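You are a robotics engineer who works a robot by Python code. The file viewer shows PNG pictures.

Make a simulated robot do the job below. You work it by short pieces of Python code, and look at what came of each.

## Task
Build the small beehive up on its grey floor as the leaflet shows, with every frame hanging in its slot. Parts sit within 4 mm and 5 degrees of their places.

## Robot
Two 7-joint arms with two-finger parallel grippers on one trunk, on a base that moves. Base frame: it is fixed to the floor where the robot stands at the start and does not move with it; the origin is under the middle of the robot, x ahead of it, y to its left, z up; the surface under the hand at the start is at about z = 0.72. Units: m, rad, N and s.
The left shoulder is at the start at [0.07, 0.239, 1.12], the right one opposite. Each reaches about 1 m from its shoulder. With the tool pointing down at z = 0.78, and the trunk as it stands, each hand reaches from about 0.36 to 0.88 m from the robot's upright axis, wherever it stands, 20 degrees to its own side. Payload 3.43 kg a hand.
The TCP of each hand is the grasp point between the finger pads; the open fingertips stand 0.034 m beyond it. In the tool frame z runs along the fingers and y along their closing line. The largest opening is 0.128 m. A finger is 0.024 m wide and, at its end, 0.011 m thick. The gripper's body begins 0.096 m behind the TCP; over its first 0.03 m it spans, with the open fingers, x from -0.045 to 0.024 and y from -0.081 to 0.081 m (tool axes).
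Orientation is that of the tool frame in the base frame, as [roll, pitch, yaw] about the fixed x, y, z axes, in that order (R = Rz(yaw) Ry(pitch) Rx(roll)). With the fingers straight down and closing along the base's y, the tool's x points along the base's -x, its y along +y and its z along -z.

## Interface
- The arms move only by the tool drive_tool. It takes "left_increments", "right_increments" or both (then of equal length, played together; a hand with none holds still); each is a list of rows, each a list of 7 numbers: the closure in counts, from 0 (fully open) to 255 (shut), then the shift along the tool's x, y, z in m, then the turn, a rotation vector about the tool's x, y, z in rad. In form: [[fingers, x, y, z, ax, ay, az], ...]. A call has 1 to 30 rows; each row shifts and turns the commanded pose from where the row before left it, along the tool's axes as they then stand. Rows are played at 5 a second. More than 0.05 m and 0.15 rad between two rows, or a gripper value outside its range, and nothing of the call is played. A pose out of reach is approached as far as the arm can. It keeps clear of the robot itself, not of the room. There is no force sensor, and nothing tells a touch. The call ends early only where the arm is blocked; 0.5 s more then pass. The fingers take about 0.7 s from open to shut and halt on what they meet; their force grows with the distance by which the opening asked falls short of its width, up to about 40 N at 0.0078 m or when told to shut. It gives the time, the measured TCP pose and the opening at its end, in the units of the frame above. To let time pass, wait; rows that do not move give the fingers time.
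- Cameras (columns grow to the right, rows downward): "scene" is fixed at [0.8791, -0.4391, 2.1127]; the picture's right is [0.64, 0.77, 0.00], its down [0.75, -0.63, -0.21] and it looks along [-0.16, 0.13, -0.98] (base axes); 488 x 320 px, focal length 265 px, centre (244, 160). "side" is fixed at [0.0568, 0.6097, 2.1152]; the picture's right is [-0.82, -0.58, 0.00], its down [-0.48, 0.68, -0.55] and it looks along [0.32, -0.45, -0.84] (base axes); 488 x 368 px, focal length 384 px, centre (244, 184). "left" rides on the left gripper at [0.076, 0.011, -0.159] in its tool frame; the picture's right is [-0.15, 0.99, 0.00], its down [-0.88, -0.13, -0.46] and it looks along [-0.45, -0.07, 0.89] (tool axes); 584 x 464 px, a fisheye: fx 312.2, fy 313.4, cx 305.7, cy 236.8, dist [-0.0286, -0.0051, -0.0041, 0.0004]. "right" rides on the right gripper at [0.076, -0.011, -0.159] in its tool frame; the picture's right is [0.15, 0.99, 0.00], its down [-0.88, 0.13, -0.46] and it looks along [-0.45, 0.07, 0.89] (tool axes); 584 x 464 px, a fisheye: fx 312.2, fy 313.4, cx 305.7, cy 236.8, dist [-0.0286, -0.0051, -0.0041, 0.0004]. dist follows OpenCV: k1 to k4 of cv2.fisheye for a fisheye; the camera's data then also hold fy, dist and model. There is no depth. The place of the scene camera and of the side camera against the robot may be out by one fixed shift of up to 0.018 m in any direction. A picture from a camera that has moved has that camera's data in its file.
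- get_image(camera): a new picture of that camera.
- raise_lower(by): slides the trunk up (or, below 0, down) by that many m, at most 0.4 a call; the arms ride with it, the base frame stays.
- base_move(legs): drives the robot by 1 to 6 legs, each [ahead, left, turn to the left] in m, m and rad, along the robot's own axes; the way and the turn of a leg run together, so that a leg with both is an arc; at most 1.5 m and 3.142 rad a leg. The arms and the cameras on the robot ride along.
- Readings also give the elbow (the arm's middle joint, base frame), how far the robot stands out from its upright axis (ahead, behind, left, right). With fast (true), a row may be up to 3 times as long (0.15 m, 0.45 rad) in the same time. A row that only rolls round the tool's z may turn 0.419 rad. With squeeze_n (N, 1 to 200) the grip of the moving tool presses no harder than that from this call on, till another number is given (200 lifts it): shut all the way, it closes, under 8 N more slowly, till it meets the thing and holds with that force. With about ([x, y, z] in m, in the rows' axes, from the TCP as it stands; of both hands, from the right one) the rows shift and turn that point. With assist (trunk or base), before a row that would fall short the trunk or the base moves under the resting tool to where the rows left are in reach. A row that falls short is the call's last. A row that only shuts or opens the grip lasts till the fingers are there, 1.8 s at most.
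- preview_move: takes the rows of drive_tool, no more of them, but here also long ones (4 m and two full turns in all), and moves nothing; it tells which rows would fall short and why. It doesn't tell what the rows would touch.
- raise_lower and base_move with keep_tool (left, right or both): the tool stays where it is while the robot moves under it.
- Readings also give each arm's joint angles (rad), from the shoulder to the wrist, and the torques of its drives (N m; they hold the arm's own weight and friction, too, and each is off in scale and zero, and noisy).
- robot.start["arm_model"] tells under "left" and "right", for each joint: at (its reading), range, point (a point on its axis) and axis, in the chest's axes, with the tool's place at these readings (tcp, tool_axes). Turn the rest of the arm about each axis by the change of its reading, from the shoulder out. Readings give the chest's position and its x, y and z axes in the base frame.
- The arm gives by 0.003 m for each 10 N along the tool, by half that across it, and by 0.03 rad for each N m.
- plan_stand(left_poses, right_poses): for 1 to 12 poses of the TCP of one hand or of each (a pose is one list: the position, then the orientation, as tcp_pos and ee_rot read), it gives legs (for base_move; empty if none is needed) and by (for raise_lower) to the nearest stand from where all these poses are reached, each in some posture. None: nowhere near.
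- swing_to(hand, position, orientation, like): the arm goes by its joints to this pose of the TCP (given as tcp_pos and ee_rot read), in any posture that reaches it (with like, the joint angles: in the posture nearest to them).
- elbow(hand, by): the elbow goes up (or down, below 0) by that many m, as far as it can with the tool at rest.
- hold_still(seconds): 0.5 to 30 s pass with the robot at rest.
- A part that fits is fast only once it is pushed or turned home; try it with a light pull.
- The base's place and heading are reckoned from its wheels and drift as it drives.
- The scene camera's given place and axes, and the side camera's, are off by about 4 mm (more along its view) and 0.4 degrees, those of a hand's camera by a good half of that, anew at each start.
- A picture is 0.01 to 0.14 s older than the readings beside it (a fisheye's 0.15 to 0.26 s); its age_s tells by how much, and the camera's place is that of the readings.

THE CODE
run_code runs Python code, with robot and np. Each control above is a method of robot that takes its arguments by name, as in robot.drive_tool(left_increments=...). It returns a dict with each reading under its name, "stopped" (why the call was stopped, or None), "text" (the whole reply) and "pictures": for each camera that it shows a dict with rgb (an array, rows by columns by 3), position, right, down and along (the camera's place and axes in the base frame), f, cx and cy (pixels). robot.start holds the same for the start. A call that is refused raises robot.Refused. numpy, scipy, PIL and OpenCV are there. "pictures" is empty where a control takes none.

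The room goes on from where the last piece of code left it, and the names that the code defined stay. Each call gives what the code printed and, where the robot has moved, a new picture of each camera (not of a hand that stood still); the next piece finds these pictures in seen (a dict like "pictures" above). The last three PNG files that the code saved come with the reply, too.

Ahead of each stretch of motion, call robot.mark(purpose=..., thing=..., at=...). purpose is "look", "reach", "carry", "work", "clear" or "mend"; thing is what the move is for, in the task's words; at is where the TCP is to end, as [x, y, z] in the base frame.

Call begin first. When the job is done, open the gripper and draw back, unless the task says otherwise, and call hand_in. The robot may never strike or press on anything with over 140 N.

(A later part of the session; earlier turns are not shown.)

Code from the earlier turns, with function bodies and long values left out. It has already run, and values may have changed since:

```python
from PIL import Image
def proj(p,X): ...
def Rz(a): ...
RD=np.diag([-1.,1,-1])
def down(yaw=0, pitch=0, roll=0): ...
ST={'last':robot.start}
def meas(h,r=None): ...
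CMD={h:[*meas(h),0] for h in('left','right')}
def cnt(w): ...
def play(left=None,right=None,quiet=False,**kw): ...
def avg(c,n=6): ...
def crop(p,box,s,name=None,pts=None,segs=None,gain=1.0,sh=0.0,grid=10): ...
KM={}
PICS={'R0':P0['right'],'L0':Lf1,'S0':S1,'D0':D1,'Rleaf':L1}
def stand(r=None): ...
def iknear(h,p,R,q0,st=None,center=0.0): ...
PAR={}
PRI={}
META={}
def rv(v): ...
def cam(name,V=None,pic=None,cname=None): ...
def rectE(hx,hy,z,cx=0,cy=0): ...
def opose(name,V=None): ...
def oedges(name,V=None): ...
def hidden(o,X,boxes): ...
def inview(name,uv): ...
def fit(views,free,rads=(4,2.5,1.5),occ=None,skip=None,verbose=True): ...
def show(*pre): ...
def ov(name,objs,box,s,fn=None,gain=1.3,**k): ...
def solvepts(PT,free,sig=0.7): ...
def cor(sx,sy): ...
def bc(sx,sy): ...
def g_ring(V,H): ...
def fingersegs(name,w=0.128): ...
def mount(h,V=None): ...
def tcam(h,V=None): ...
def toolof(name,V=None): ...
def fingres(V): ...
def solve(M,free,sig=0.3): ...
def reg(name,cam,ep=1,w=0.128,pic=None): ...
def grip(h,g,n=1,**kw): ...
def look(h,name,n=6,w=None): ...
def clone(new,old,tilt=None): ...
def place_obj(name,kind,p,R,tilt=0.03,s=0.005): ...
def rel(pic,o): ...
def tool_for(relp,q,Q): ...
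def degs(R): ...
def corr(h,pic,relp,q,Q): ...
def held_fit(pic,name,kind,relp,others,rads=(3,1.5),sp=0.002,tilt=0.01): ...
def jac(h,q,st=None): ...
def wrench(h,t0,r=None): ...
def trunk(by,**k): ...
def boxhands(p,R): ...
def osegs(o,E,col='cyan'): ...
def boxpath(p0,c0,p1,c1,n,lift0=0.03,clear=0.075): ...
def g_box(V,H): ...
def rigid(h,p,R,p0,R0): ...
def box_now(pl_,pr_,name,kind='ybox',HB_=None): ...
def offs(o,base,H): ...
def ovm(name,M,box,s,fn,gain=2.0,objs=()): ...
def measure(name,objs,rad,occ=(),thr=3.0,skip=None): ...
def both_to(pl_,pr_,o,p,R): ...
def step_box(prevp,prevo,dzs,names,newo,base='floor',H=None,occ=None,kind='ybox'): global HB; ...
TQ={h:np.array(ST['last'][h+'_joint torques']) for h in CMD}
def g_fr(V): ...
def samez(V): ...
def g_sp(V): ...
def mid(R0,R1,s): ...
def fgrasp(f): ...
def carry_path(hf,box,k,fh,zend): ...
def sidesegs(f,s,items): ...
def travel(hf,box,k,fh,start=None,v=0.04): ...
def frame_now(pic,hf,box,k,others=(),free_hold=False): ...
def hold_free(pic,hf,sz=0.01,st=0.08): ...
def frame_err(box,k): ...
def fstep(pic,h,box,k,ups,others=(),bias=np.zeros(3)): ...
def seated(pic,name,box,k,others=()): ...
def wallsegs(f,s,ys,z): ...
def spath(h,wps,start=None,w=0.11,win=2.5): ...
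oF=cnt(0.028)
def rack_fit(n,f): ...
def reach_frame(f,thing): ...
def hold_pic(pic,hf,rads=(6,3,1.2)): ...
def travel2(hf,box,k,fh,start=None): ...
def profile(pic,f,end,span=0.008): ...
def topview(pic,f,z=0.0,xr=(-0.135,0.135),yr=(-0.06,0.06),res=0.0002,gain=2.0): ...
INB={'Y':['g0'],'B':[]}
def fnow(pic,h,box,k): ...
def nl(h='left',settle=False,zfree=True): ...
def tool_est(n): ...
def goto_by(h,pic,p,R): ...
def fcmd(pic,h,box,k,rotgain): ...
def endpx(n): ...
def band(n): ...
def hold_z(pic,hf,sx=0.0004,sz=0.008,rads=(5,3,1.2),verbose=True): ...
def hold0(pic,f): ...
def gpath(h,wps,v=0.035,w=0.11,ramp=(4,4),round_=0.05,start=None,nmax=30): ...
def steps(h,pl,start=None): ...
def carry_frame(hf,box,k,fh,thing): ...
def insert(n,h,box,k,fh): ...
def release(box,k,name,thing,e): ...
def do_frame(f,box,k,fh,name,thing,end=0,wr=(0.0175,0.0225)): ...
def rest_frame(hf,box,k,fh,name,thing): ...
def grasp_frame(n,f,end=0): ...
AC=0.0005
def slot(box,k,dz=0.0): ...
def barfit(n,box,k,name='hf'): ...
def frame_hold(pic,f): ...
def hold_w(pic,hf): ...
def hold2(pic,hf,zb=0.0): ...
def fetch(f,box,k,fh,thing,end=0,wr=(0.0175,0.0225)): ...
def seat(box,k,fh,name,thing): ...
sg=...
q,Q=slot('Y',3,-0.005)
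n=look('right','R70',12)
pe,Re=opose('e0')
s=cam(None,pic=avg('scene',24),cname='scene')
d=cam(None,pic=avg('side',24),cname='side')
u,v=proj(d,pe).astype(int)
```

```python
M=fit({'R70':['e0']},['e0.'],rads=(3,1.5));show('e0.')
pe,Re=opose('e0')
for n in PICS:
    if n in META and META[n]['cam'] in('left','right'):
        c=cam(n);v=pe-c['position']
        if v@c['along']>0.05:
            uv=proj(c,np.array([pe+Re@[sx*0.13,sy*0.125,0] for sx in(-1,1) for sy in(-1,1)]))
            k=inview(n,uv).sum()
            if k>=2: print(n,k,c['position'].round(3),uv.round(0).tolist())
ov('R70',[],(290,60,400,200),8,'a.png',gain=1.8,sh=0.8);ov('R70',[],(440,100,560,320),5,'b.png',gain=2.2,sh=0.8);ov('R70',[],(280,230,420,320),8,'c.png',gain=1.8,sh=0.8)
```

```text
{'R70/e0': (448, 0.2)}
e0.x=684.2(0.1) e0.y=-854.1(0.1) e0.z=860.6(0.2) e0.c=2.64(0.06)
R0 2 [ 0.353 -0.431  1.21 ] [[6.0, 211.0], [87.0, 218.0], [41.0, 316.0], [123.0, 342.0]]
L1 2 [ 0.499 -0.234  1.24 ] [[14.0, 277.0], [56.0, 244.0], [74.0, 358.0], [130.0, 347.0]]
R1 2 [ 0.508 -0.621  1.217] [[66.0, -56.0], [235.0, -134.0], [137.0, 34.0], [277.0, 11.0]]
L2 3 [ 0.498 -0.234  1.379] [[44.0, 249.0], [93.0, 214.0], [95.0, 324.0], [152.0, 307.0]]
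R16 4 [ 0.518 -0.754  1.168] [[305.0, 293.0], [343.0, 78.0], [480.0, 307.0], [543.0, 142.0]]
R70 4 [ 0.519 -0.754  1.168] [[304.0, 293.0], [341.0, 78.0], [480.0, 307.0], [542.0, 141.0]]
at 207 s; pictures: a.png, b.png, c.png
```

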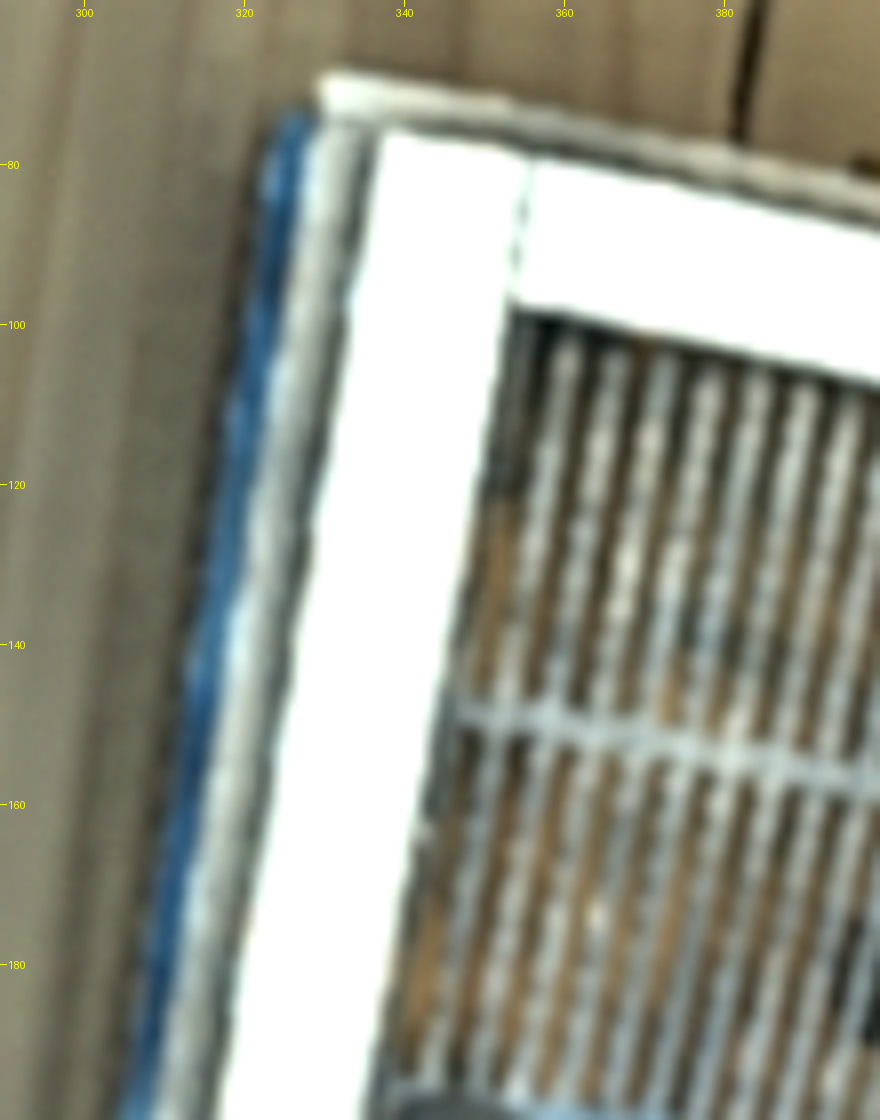

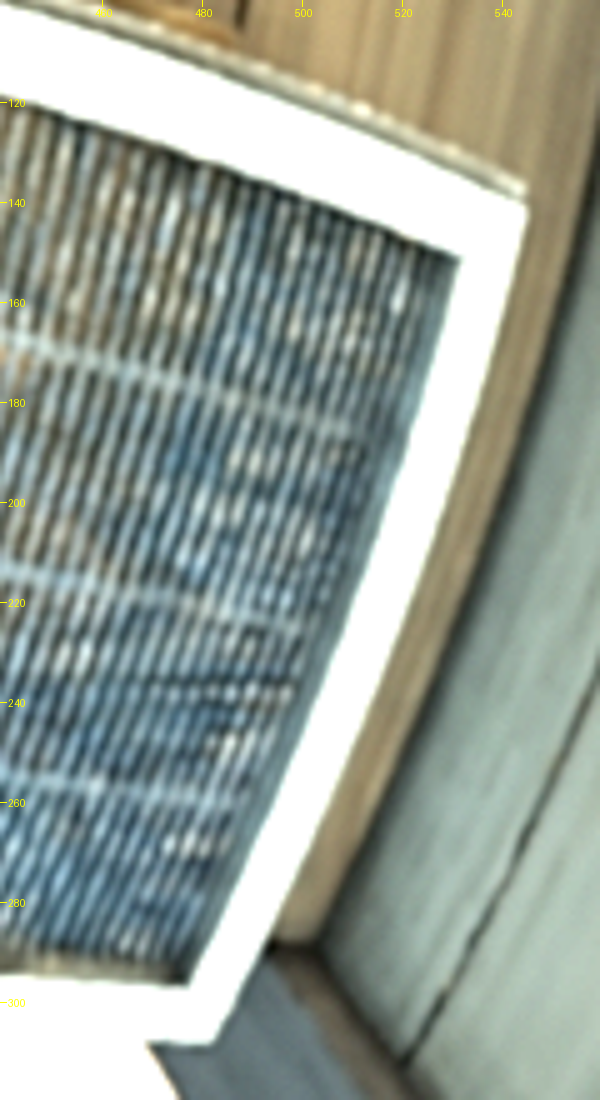

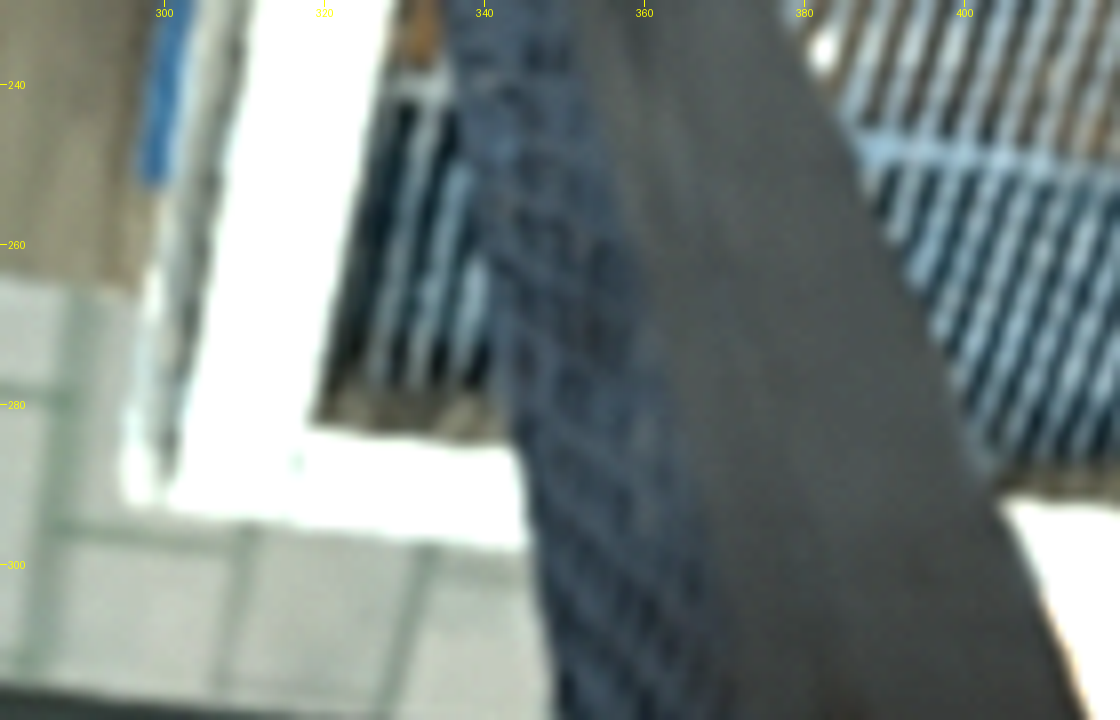

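```python
hx,hy,t=PAR['L']/2,PAR['W']/2,PAR['t']
c=cam('R70');G=c['rgb'].astype(float)
from scipy.ndimage import map_coordinates
def prof(c,P):
    uv=proj(c,P.reshape(-1,3));I=np.stack([map_coordinates(c['rgb'][...,k].astype(float),[uv[:,1],uv[:,0]],order=1) for k in range(3)],-1);return I.reshape(*P.shape[:-1],3)
zs=np.arange(0.004,-0.03,-0.001)
# inner face of the -y wall, unrolled
xs=np.linspace(-0.11,0.11,880);zz=np.arange(0.006,-0.034,-0.00025)
P=np.array([[pe+Re@[x,-hy+t,z] for x in xs] for z in zz]);A=prof(c,P)
ys=np.linspace(-0.1,0.1,880);P=np.array([[pe+Re@[hx-t,y,z] for y in ys] for z in zz]);B=prof(c,P)
im=np.clip(np.vstack([A,B])*2.2,0,255).astype(np.uint8)
for j in range(2):
    for z in(0,-0.01,-0.02): im[j*len(zz)+int(round((0.006-z)/0.00025)),::6]=(255,0,0)
Image.fromarray(im).resize((1320,480)).save('a.png')
print([(round(z*1e3),A[i,20:120].mean(0).round().tolist(),B[i,100:700].mean(0).round().tolist()) for i,z in enumerate(zz) if i%4==0 and -0.022<z<0.002])
ims=[ov('R0',[],(0,180,160,350),5,gain=1.8,sh=0.6),ov('L2',[],(20,190,180,360),5,gain=1.8,sh=0.6)]
Image.fromarray(np.hstack(ims)).save('b.png')
ims=[ov(n,[],(330,230,490,320),7,gain=2.0,sh=0.6) for n in('L55','L66')]
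Image.fromarray(np.vstack(ims)).save('c.png')
```

```text
[(2, [127.0, 134.0, 129.0], [130.0, 140.0, 135.0]), (1, [117.0, 124.0, 118.0], [118.0, 129.0, 124.0]), (0, [105.0, 111.0, 106.0], [104.0, 114.0, 111.0]), (-1, [91.0, 97.0, 91.0], [89.0, 100.0, 97.0]), (-2, [79.0, 84.0, 78.0], [75.0, 86.0, 85.0]), (-3, [69.0, 73.0, 67.0], [65.0, 76.0, 76.0]), (-4, [62.0, 65.0, 59.0], [59.0, 70.0, 70.0]), (-5, [58.0, 61.0, 54.0], [55.0, 66.0, 67.0]), (-6, [55.0, 58.0, 52.0], [53.0, 64.0, 65.0]), (-7, [53.0, 56.0, 50.0], [50.0, 61.0, 62.0]), (-8, [52.0, 55.0, 49.0], [47.0, 58.0, 59.0]), (-9, [50.0, 53.0, 48.0], [45.0, 55.0, 56.0]), (-10, [49.0, 52.0, 47.0], [44.0, 53.0, 55.0]), (-11, [47.0, 51.0, 47.0], [44.0, 54.0, 55.0]), (-12, [46.0, 50.0, 46.0], [46.0, 55.0, 57.0]), (-13, [44.0, 49.0, 45.0], [47.0, 57.0, 58.0]), (-14, [43.0, 47.0, 45.0], [47.0, 56.0, 58.0]), (-15, [41.0, 46.0, 44.0], [45.0, 54.0, 56.0]), (-16, [39.0, 45.0, 43.0], [42.0, 51.0, 53.0]), (-17, [38.0, 43.0, 43.0], [40.0, 49.0, 51.0]), (-18, [37.0, 43.0, 42.0], [40.0, 49.0, 51.0]), (-19, [36.0, 42.0, 42.0], [44.0, 52.0, 54.0]), (-20, [35.0, 41.0, 42.0], [48.0, 57.0, 59.0]), (-21, [35.0, 41.0, 42.0], [51.0, 60.0, 62.0])]
at 207 s; pictures: a.png, b.png, c.png
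```

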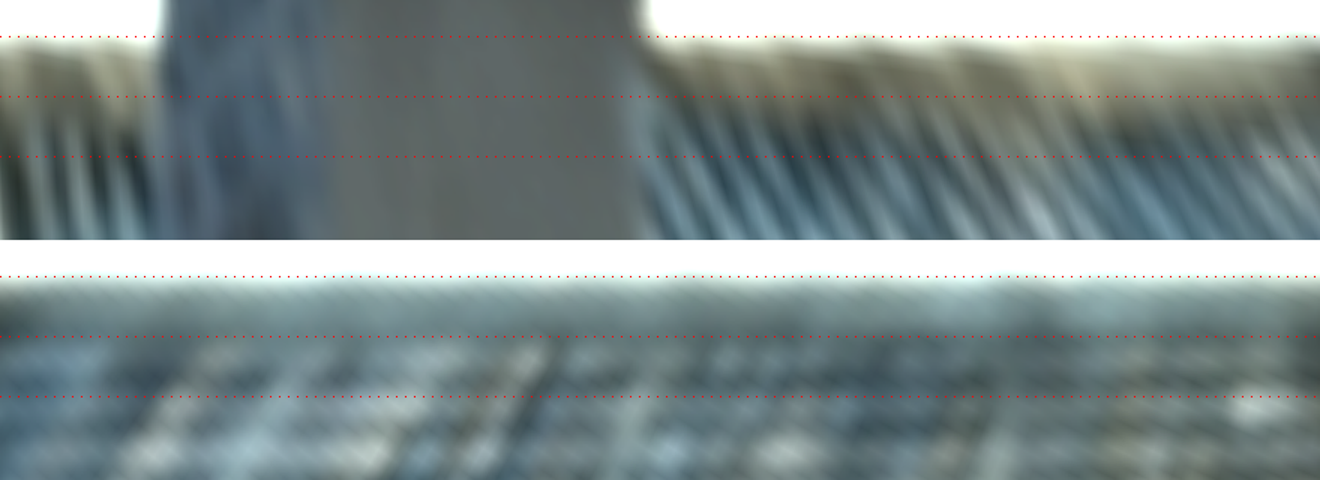

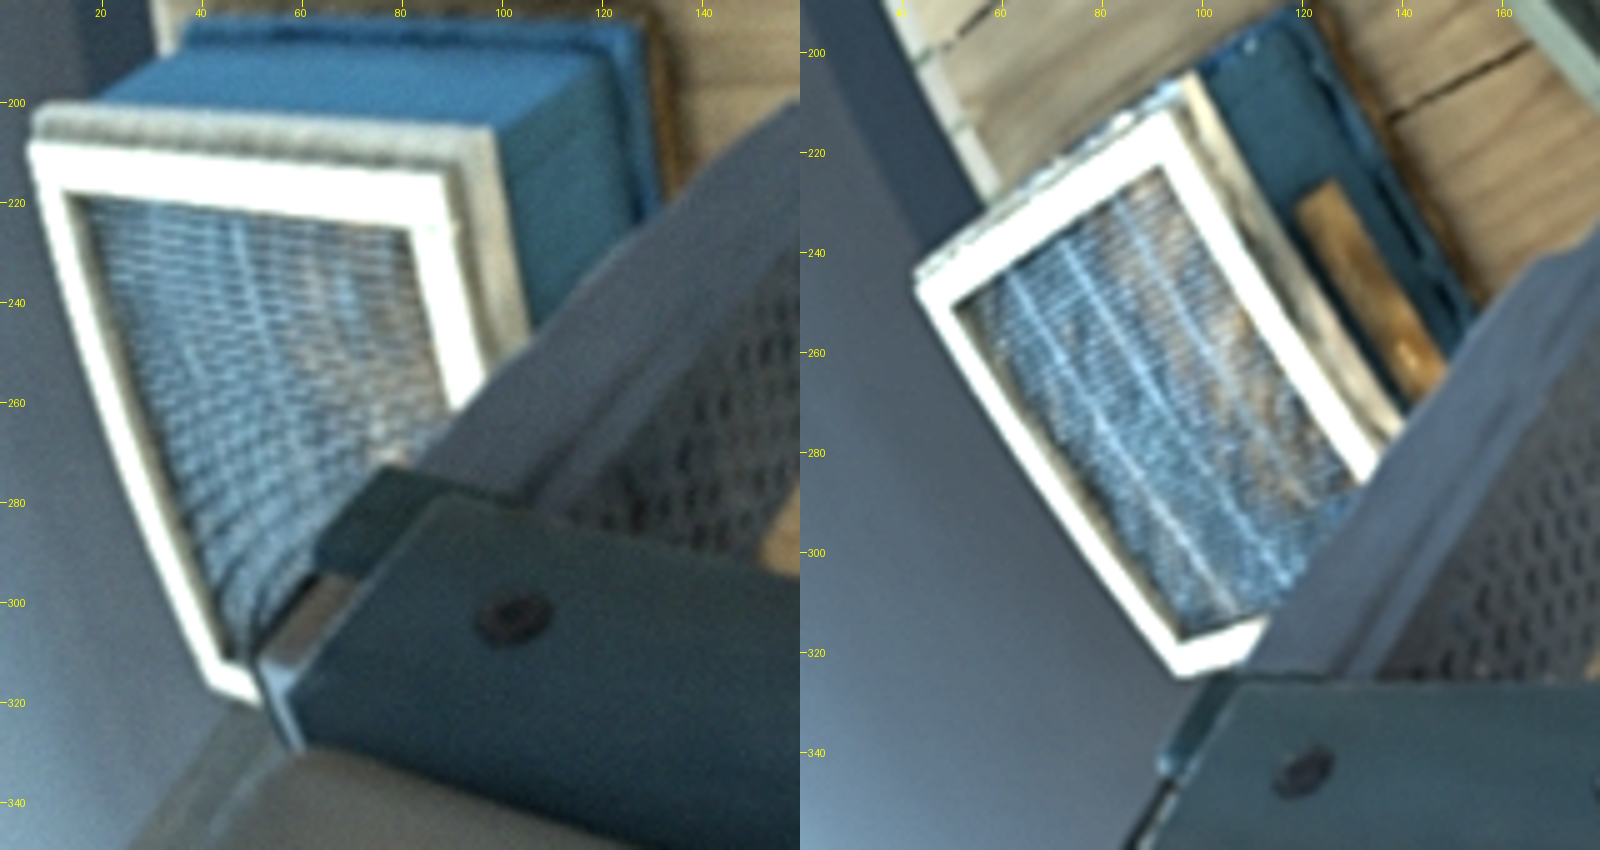

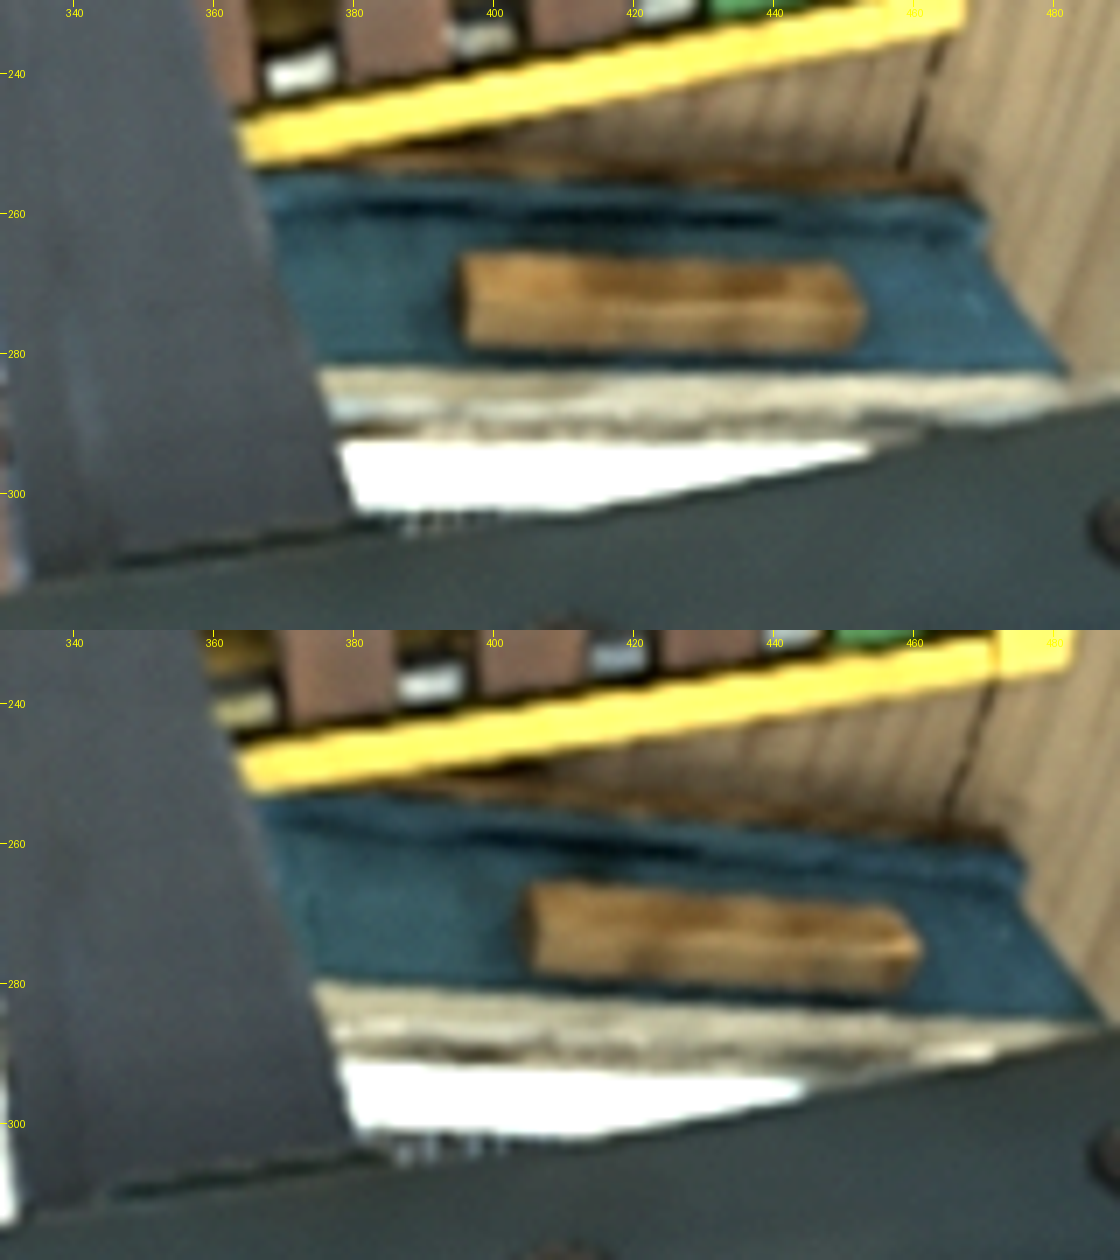

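```python
for n in('L55','L66','L46','L38'):
    fit({n:['Y']},['pic.'],rads=(4,2,1.2),occ={n:INB['Y']},verbose=False)
    c=cam(n);zz=np.arange(0.012,-0.15,-0.001);xs=np.linspace(-0.11,-0.07,30)
    for off in(0.0,0.0075):
        P=np.array([[pe+Re@[x,hy+off,z] for x in xs] for z in zz]);A=prof(c,P).mean(1);g=np.linalg.norm(A[2:]-A[:-2],axis=1)
        print(n,off,[(round(zz[i+1]*1e3),round(g[i])) for i in range(1,len(g)-1) if g[i]>=g[i-1] and g[i]>g[i+1] and g[i]>2.5])
GO_E=0.00525
def rimgrasp(p,R,dep,inset=GO_E): return p+R@[-PAR['L']/2+inset,0,0.034-dep],R@Rz(-np.pi/2)@RD
pY,RY=opose('Y')
st=stand();q0=ST['last']['right_joint angles']
for nm,(p,R) in dict(grasp=rimgrasp(pe,Re,0.0105),up=rimgrasp(pe+[0,0,0.11],Re,0.0105),hive=rimgrasp(pY+[0,0,0.012],RY,0.0105),hiveup=rimgrasp(pY+[0,0,0.16],RY,0.0105),blueup=rimgrasp(pe+[0,0,0.22],Re,0.04),crown=rimgrasp(pe-[0,0,0.11],Re,0.01)).items():
    q,e=iknear('right',p,R,q0);print(nm,p.round(3),q.round(2),round(e,4))
print(KM['right']['rg'].T)
o,A=mount('left',None) if False else mount('left',PAR)
def vcam(h,p,R):
    o,A=mount(h,PAR);c=dict(PICS['L66' if h=='left' else 'R70']);c['position']=p+R@o;c['right'],c['down'],c['along']=(R@A).T;return c
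for p,ps in(([0.56,-0.13,1.06],-50),([0.58,-0.18,1.04],-30),([0.60,-0.2,1.06],-20),([0.6,-0.2,1.1],-30)):
    c=vcam('left',np.array(p),down(ps));uv=proj(c,np.array([pY+RY@[sx*0.134,sy*0.126,0.0] for sx in(-1,1) for sy in(-1,1)]));print(p,ps,uv.round().tolist(),inview('L66',uv))
```

```text
L55 0.0 [(-4, 38), (-13, 11), (-16, 12), (-22, 4), (-35, 19), (-107, 3), (-119, 3), (-134, 5), (-143, 17), (-147, 16)]
L55 0.0075 [(7, 42), (-3, 11), (-6, 12), (-12, 4), (-24, 21), (-95, 3), (-106, 4), (-121, 5), (-130, 17), (-134, 16), (-139, 12)]
L66 0.0 [(-3, 48), (-14, 22), (-23, 6), (-36, 23), (-107, 3), (-142, 18), (-147, 16)]
L66 0.0075 [(7, 47), (-4, 21), (-13, 6), (-25, 24), (-94, 3), (-128, 17), (-133, 17)]
L46 0.0 []
L46 0.0075 []
L38 0.0 []
L38 0.0075 []
grasp [ 0.556 -0.86   0.884] [ 1.38  0.91 -1.66  1.13  1.57 -1.31  1.57] 0.0
up [ 0.556 -0.86   0.994] [ 1.54  0.96 -1.63  1.21  1.59 -1.49  1.6 ] 0.0
hive [ 0.365 -0.534  0.967] [ 1.49  0.91 -1.69  2.34  1.41 -1.48  2.53] 0.0
hiveup [ 0.365 -0.534  1.115] [ 1.76  0.91 -1.52  2.33  1.8  -1.64  2.51] 0.0
blueup [ 0.556 -0.86   1.075] [ 1.66  0.95 -1.6   1.21  1.61 -1.63  1.6 ] 0.0
crown [ 0.556 -0.86   0.775] [ 1.21  0.81 -1.67  0.93  1.59 -1.14  1.48] 0.0
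[[-1.1519 -0.4014 -2.5656  0.0349 -2.8623 -2.0071 -3.002 ]
 [ 2.9671  2.5656  2.5656  2.5133  2.8623  2.0071  3.002 ]]
[0.56, -0.13, 1.06] -50 [[95.0, 371.0], [64.0, 268.0], [222.0, 412.0], [232.0, 318.0]] [False  True False False]
[0.58, -0.18, 1.04] -30 [[20.0, 287.0], [27.0, 155.0], [142.0, 373.0], [191.0, 266.0]] [ True  True False  True]
[0.6, -0.2, 1.06] -20 [[2.0, 221.0], [41.0, 83.0], [110.0, 327.0], [184.0, 216.0]] [False  True False  True]
[0.6, -0.2, 1.1] -30 [[34.0, 255.0], [54.0, 123.0], [150.0, 336.0], [206.0, 219.0]] [ True  True False  True]
at 207 s; pictures: none, as the robot has not moved
```

```python
t=PAR['t']
gp,gR=rimgrasp(pe,Re,0.009,t/2)
pL,RL,gL=CMD['left'];pR,RR,gR_=CMD['right']
oE=cnt(0.026)
pl=gpath('left',[(pL+[0.03,0.07,0.03],mid(RL,down(-30),0.2),oF),([0.585,-0.19,1.07],down(-30),oF)],v=0.045,ramp=(3,3))
pr=gpath('right',[(gp+[0,0,0.06],gR,oE),(gp+[0,0,0.024],gR,oE)],v=0.018,ramp=(3,4),round_=0.025)
print(steps('left',pl),steps('right',pr))
robot.mark(purpose='reach',thing='excluder',at=gp.tolist())
r=play(left=pl,right=pr,quiet=True)
def widen(n,sp=0.002,sr=0.004):
    for i in range(6): PRI[f'pic.{n}.{i}']=(0,max(PRI[f'pic.{n}.{i}'][1],sp if i<3 else sr))
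nR=nl('right',settle=True);widen(nR);nL=nl('left');widen(nL)
fit({nR:['e0']},['pic.'],rads=(6,4,2,1.2));show(f'pic.{nR}.')
p,R=toolof(nR);print('tool-grasp',((p-gp)@Re*1e3).round(1),degs(R@gR.T))
fit({nL:['Y']},['pic.'],rads=(6,4,2,1.2),occ={nL:INB['Y']});show(f'pic.{nL}.')
ov(nR,['e0'],(150,0,584,340),3,'a.png',gain=1.0);ov(nL,['Y'],(0,60,300,360),3.5,'b.png',gain=1.3)
```

```text
(12, np.float64(0.0433), np.float64(0.083)) (10, np.float64(0.0175), np.float64(0.0))
{'R70/e0': (411, 0.12)}
pic.R70.0=1.0(0.5) pic.R70.1=-1.3(0.6) pic.R70.2=-0.6(0.7) pic.R70.3=0.01(0.14) pic.R70.4=-0.06(0.16) pic.R70.5=0.01(0.05)
tool-grasp [-0.6  0.8 24.4] [ 0.25  0.13 -0.2 ]
{'L71/Y': (329, 0.13)}
pic.L71.0=0.5(1.0) pic.L71.1=0.2(0.4) pic.L71.2=0.5(1.1) pic.L71.3=0.03(0.10) pic.L71.4=-0.05(0.13) pic.L71.5=-0.02(0.10)
at 211 s; pictures: scene, right, left, side, a.png, b.png
```

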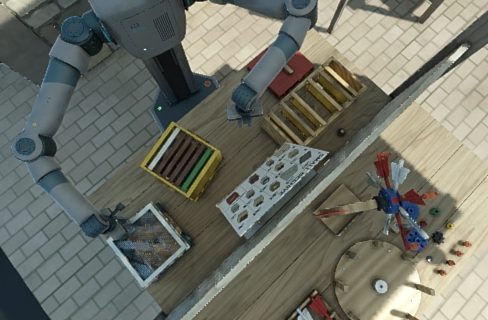

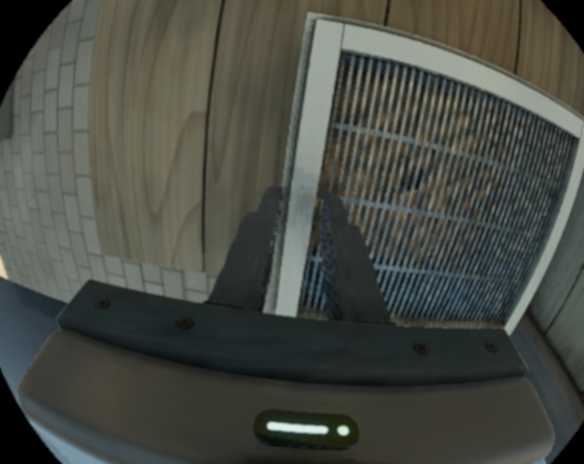

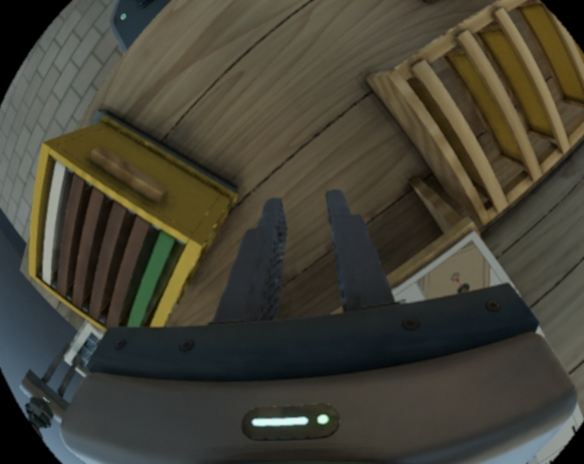

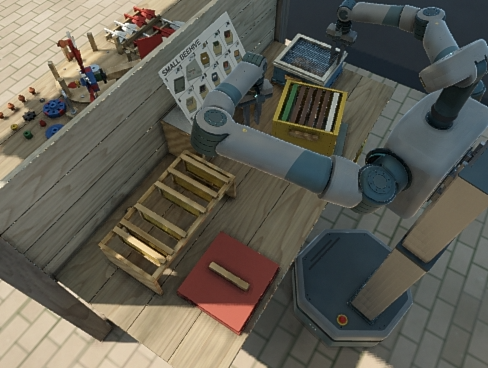

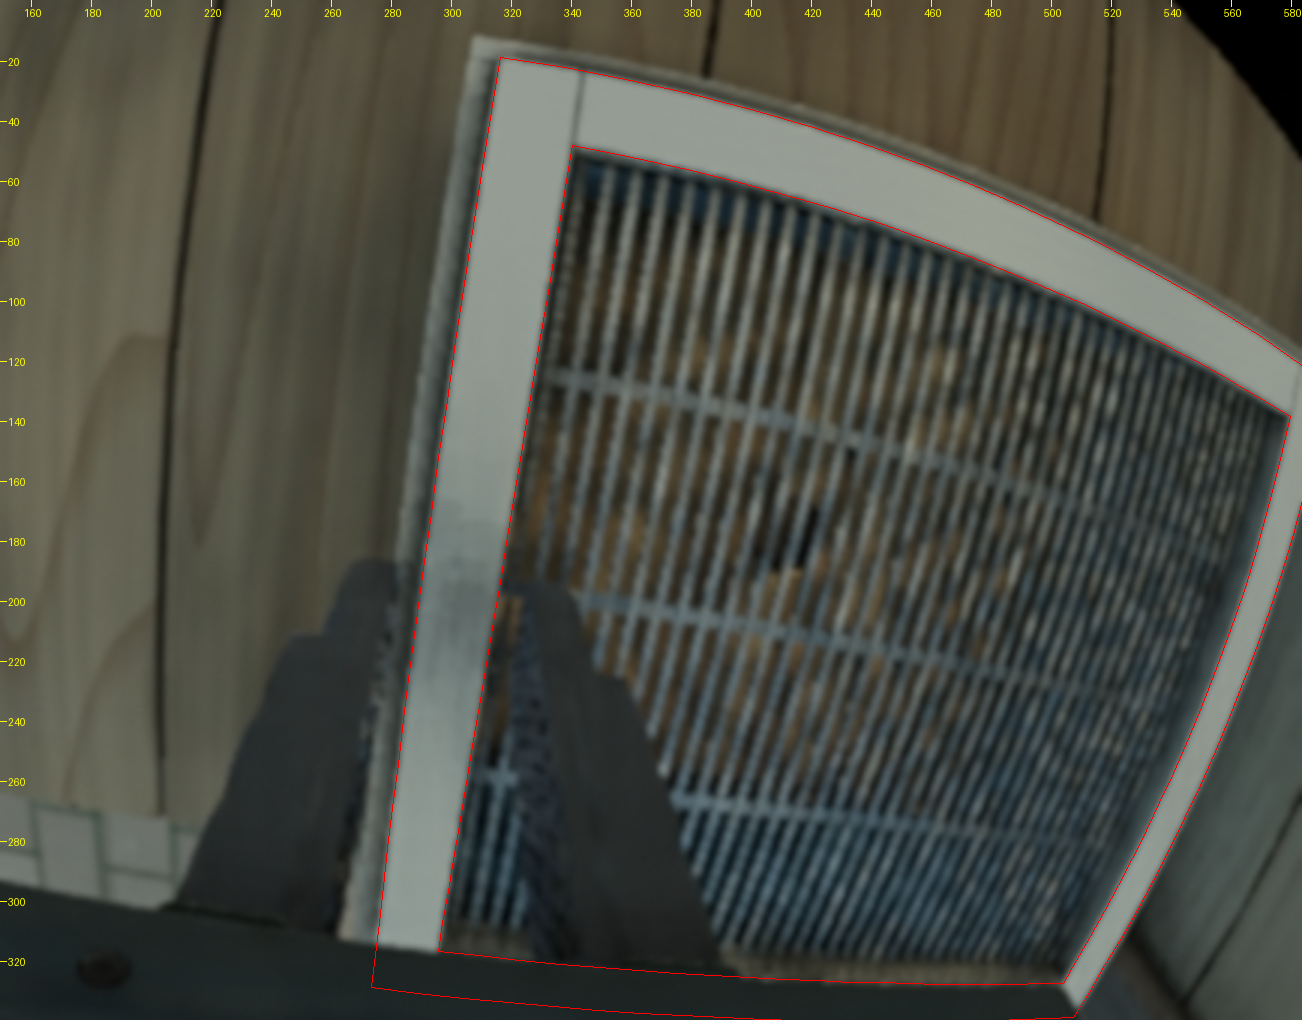

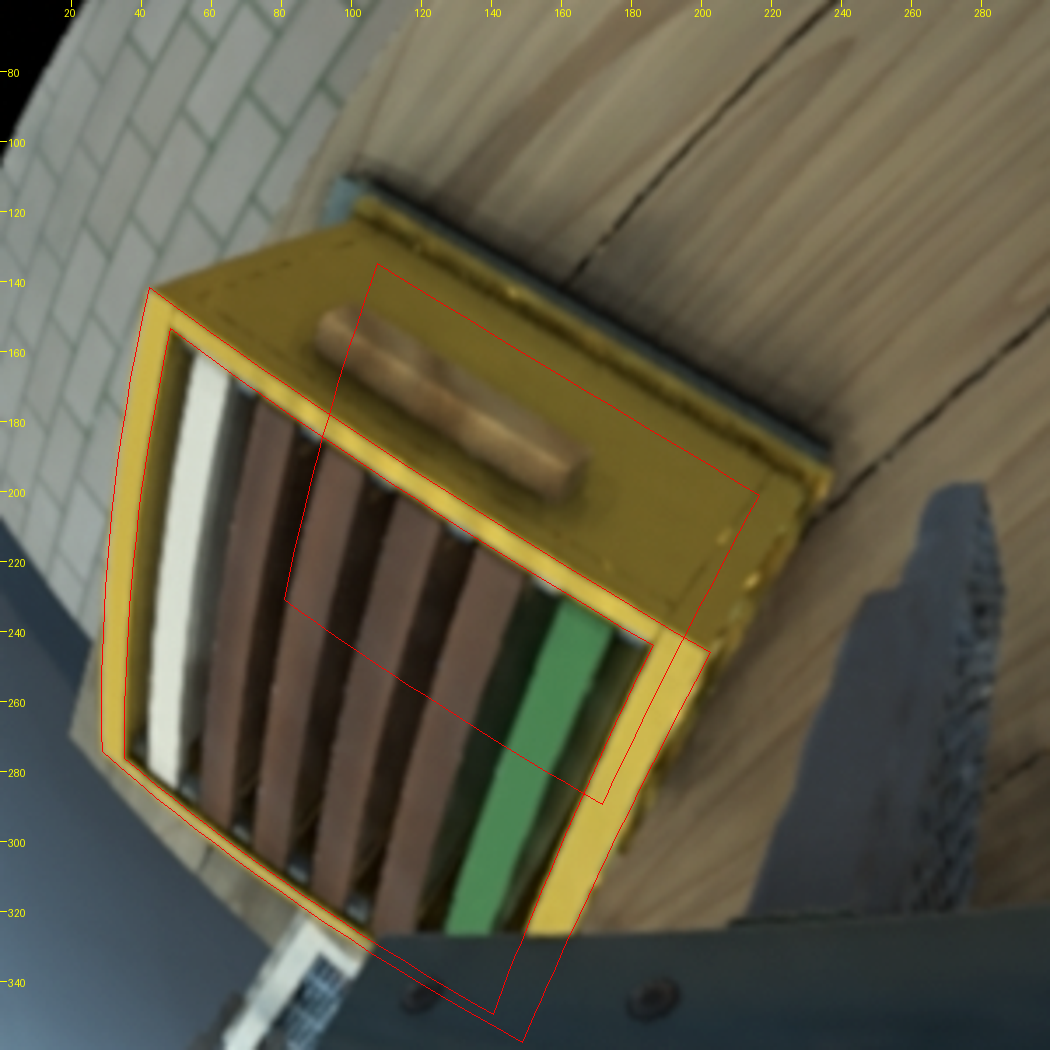

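```python
cp_,cR=goto_by('right',nR,gp,gR);cR=mid(CMD['right'][1],cR,0.8)
TQ['right']=np.array(ST['last']['right_joint torques']);z0=(meas('right')[0]-CMD['right'][0])
r=play(right=[(cp_+[0,0,u],cR,oE) for u in(0.017,0.009,0.003,-0.0015)],quiet=True)
nR=nl('right',settle=True);widen(nR)
print('F',wrench('right',TQ['right']),'err',((meas('right')[0]-CMD['right'][0]-z0)*1e3).round(1))
fit({nR:['e0']},['pic.'],rads=(6,4,2,1.2));show(f'pic.{nR}.')
p,R=toolof(nR);print('tool-grasp',((p-gp)@Re*1e3).round(1),degs(R@gR.T))
ov(nR,['e0'],(150,0,584,340),3,'a.png',gain=1.3)
```

```text
F [ 1.34  0.51 -0.78 -0.07  0.32  0.02] err [-3.3 -1.1  0.7]
{'R72/e0': (326, 0.11)}
pic.R72.0=1.6(0.4) pic.R72.1=-0.4(0.6) pic.R72.2=0.4(0.7) pic.R72.3=0.05(0.16) pic.R72.4=-0.08(0.15) pic.R72.5=-0.05(0.05)
tool-grasp [-1.3 -1.1 -0.9] [ 0.06 -0.16 -0.18]
at 212 s; pictures: scene, right, side, a.png
```

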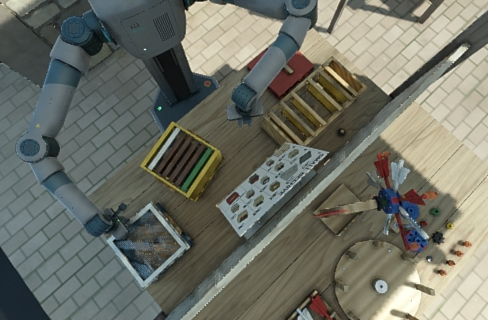

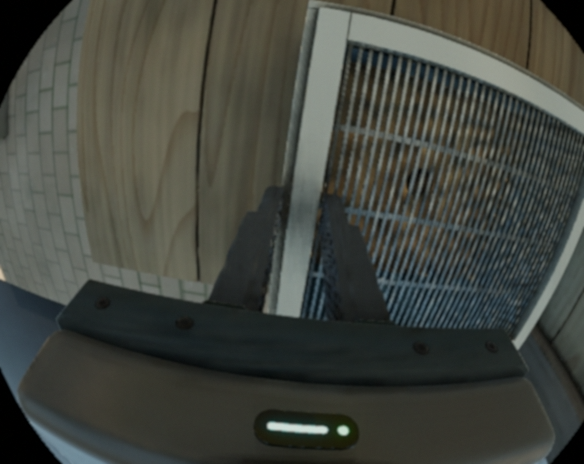

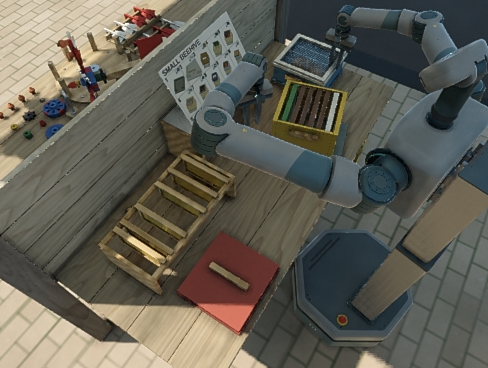

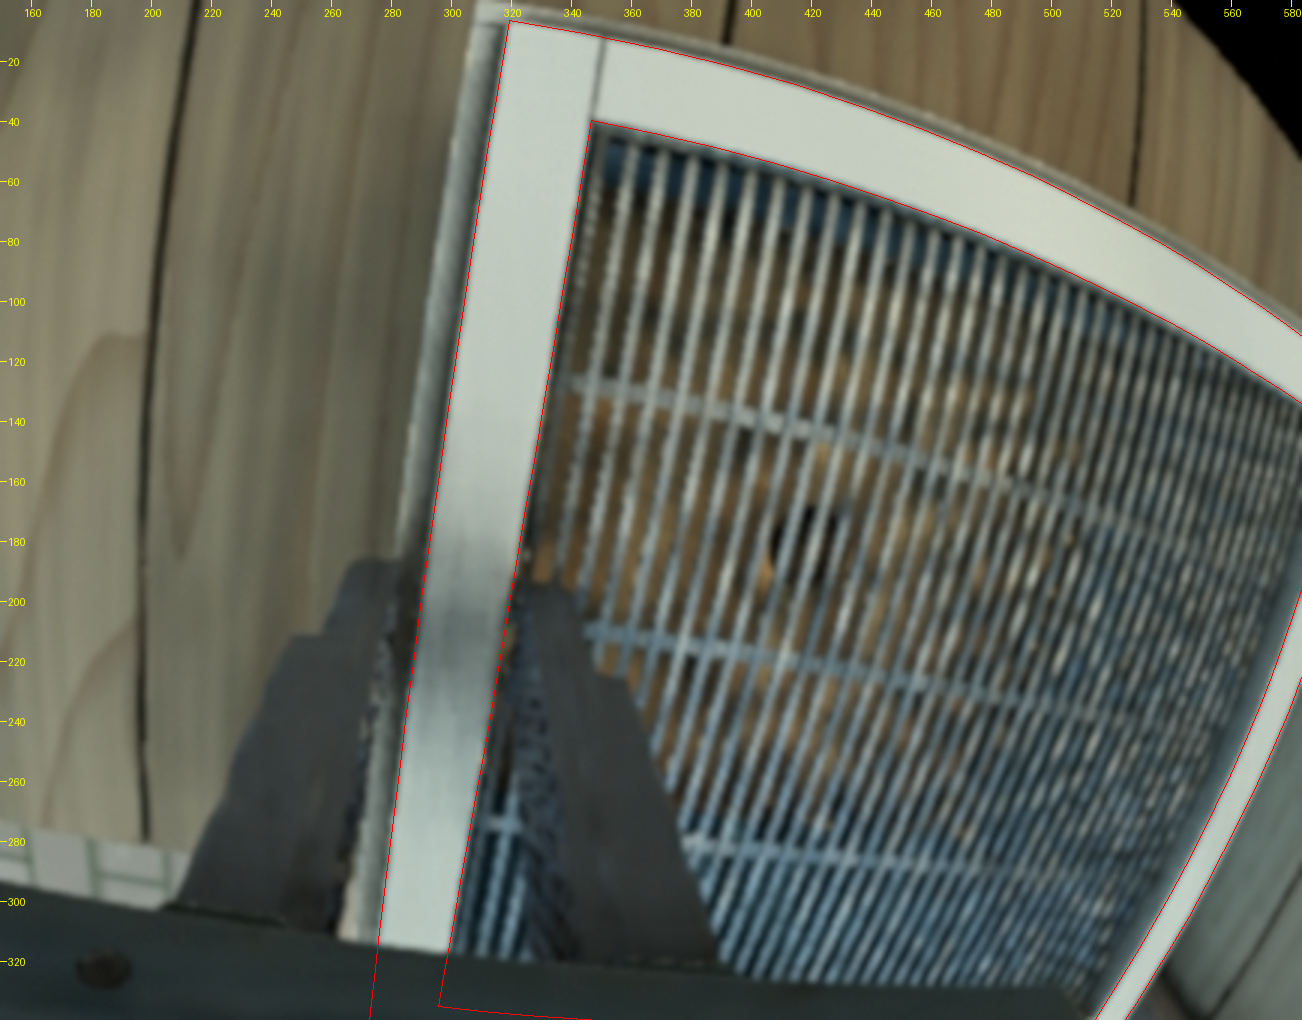

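```python
p0,R0,_=CMD['right'];p1=p0+Re@[0.0015,0.0005,-0.0015]
r=play(right=[(p1,R0,oE)],quiet=True);print('F',wrench('right',TQ['right']),'err',((meas('right')[0]-CMD['right'][0]-z0)*1e3).round(1))
r=grip('right',255,quiet=True);print('width',r['right_grip_width'],'F',wrench('right',TQ['right']))
nR=nl('right',settle=True);widen(nR)
fit({nR:['e0']},['pic.'],rads=(4,2,1.2));show(f'pic.{nR}.')
p,R=toolof(nR);print('tool-grasp',((p-gp)@Re*1e3).round(1),degs(R@gR.T))
hE=rel(nR,'e0');print(hE[0]);nE0=nR
ov(nR,['e0'],(150,0,584,340),3,'a.png',gain=1.3)
```

```text
F [-1.21  0.93  0.09 -0.11 -0.3   0.03] err [-2.4 -1.   1.7]
width 0.0177 F [ 3.63 -1.01  0.17  0.14  0.7   0.01]
{'R73/e0': (285, 0.11)}
pic.R73.0=0.9(0.4) pic.R73.1=-0.9(0.6) pic.R73.2=1.1(0.7) pic.R73.3=-0.03(0.16) pic.R73.4=-0.12(0.14) pic.R73.5=0.02(0.06)
tool-grasp [-0.3 -0.2 -1.7] [ 0.09 -0.15 -0.17]
[0.0006 0.125  0.0236]
at 214 s; pictures: scene, right, side, a.png
```

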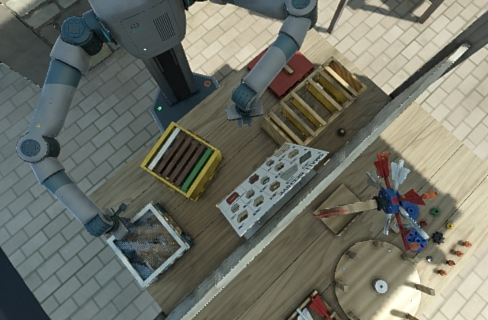

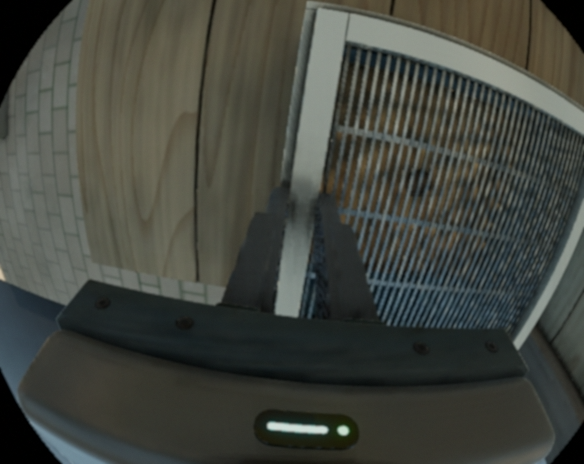

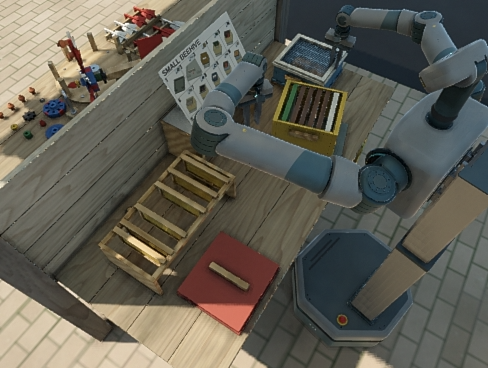

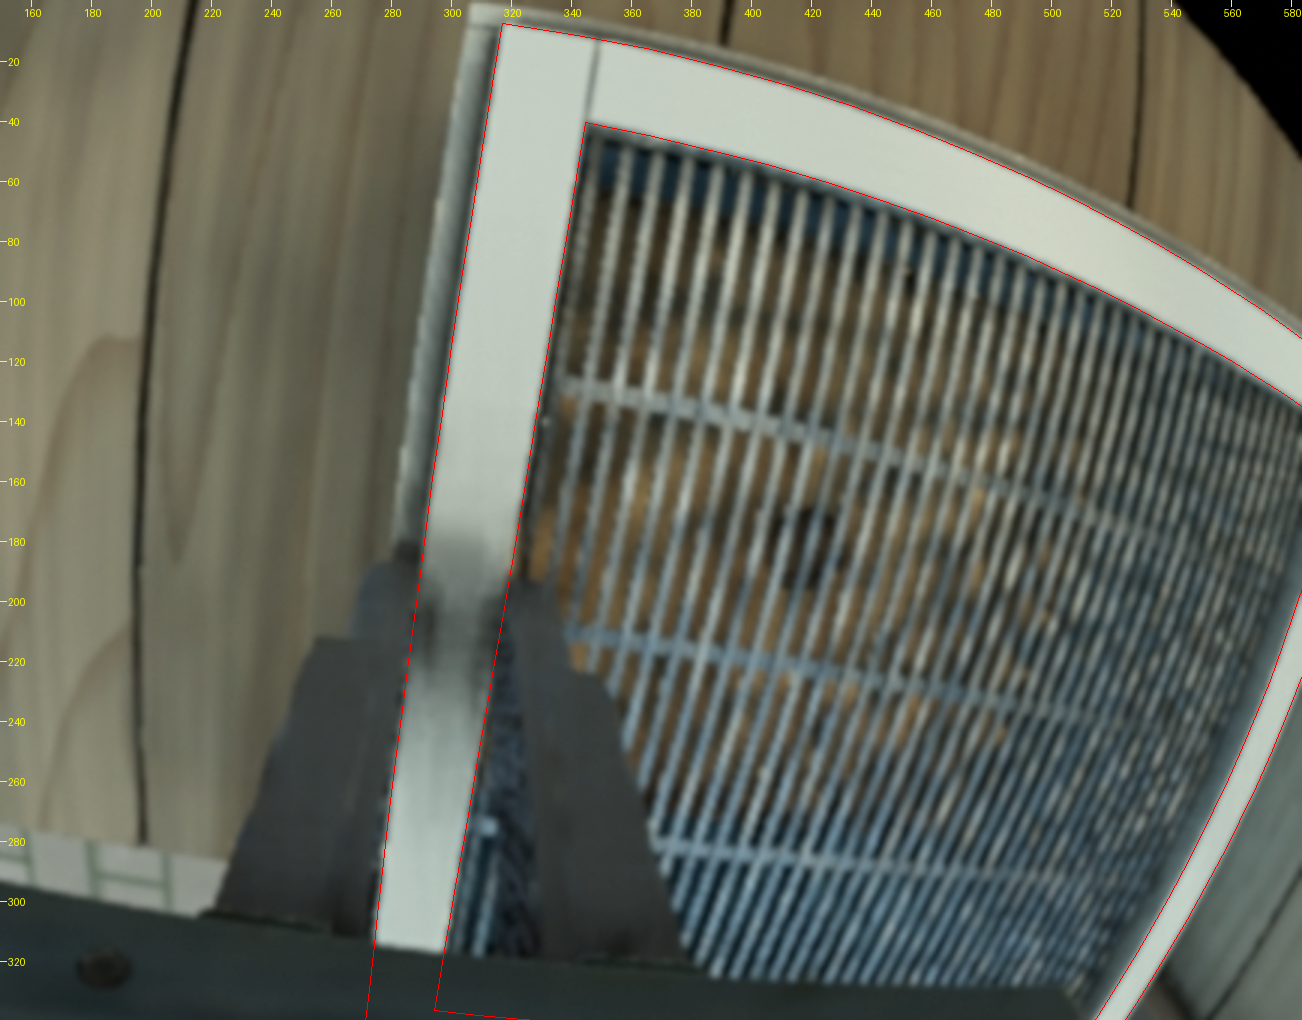

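```python
def held(n,name,kind,h,rads=(8,5,3,1.5),tilt=0.04,s=0.003,occ=None,skip=None):
    p,R=toolof(n);place_obj(name,kind,p+R@h[0],R@h[1],tilt,s)
    M=fit({n:[name]},[name+'.'],rads=rads,occ=occ,skip=skip);h2=rel(n,name)
    q,Q=opose(name);print(n,'in hand',(h2[0]*1e3).round(1),'turned',degs(h[1].T@h2[1]),'world',q.round(4),degs(Rz(-PAR[name+'.c'])@Q),round(np.degrees(PAR[name+'.c']),2));return h2
p0,R0,_=CMD['right'];ax=Re[:,1]
R1=rv(-ax*np.radians(0.8))@R0
tpE=rimgrasp(pY+[0,0,0.015],RY,0.0105,t/2)[0]
robot.mark(purpose='carry',thing='excluder',at=tpE.tolist())
TQ['right']=np.array(ST['last']['right_joint torques'])
r=play(right=gpath('right',[(p0+[0,0,0.024],R1,255)],v=0.006,ramp=(3,3)),quiet=True)
print('width',r['right_grip_width'],wrench('right',TQ['right']))
nR=nl('right',settle=True);hE1=held(nR,'hE','ring',hE)
ov(nR,['hE'],(150,0,584,340),3,'a.png',gain=1.3)
```

```text
width 0.0177 [-0.03 -0.86 -4.7   0.46  0.57  0.11]
{'R74/hE': (288, 0.11)}
R74 in hand [  0.4 125.   24.1] turned [-0.07  0.21 -0.08] world [ 0.6862 -0.8508  0.8836] [-0.2  -0.13 -0.  ] 3.0
at 216 s; pictures: scene, right, side, a.png
```

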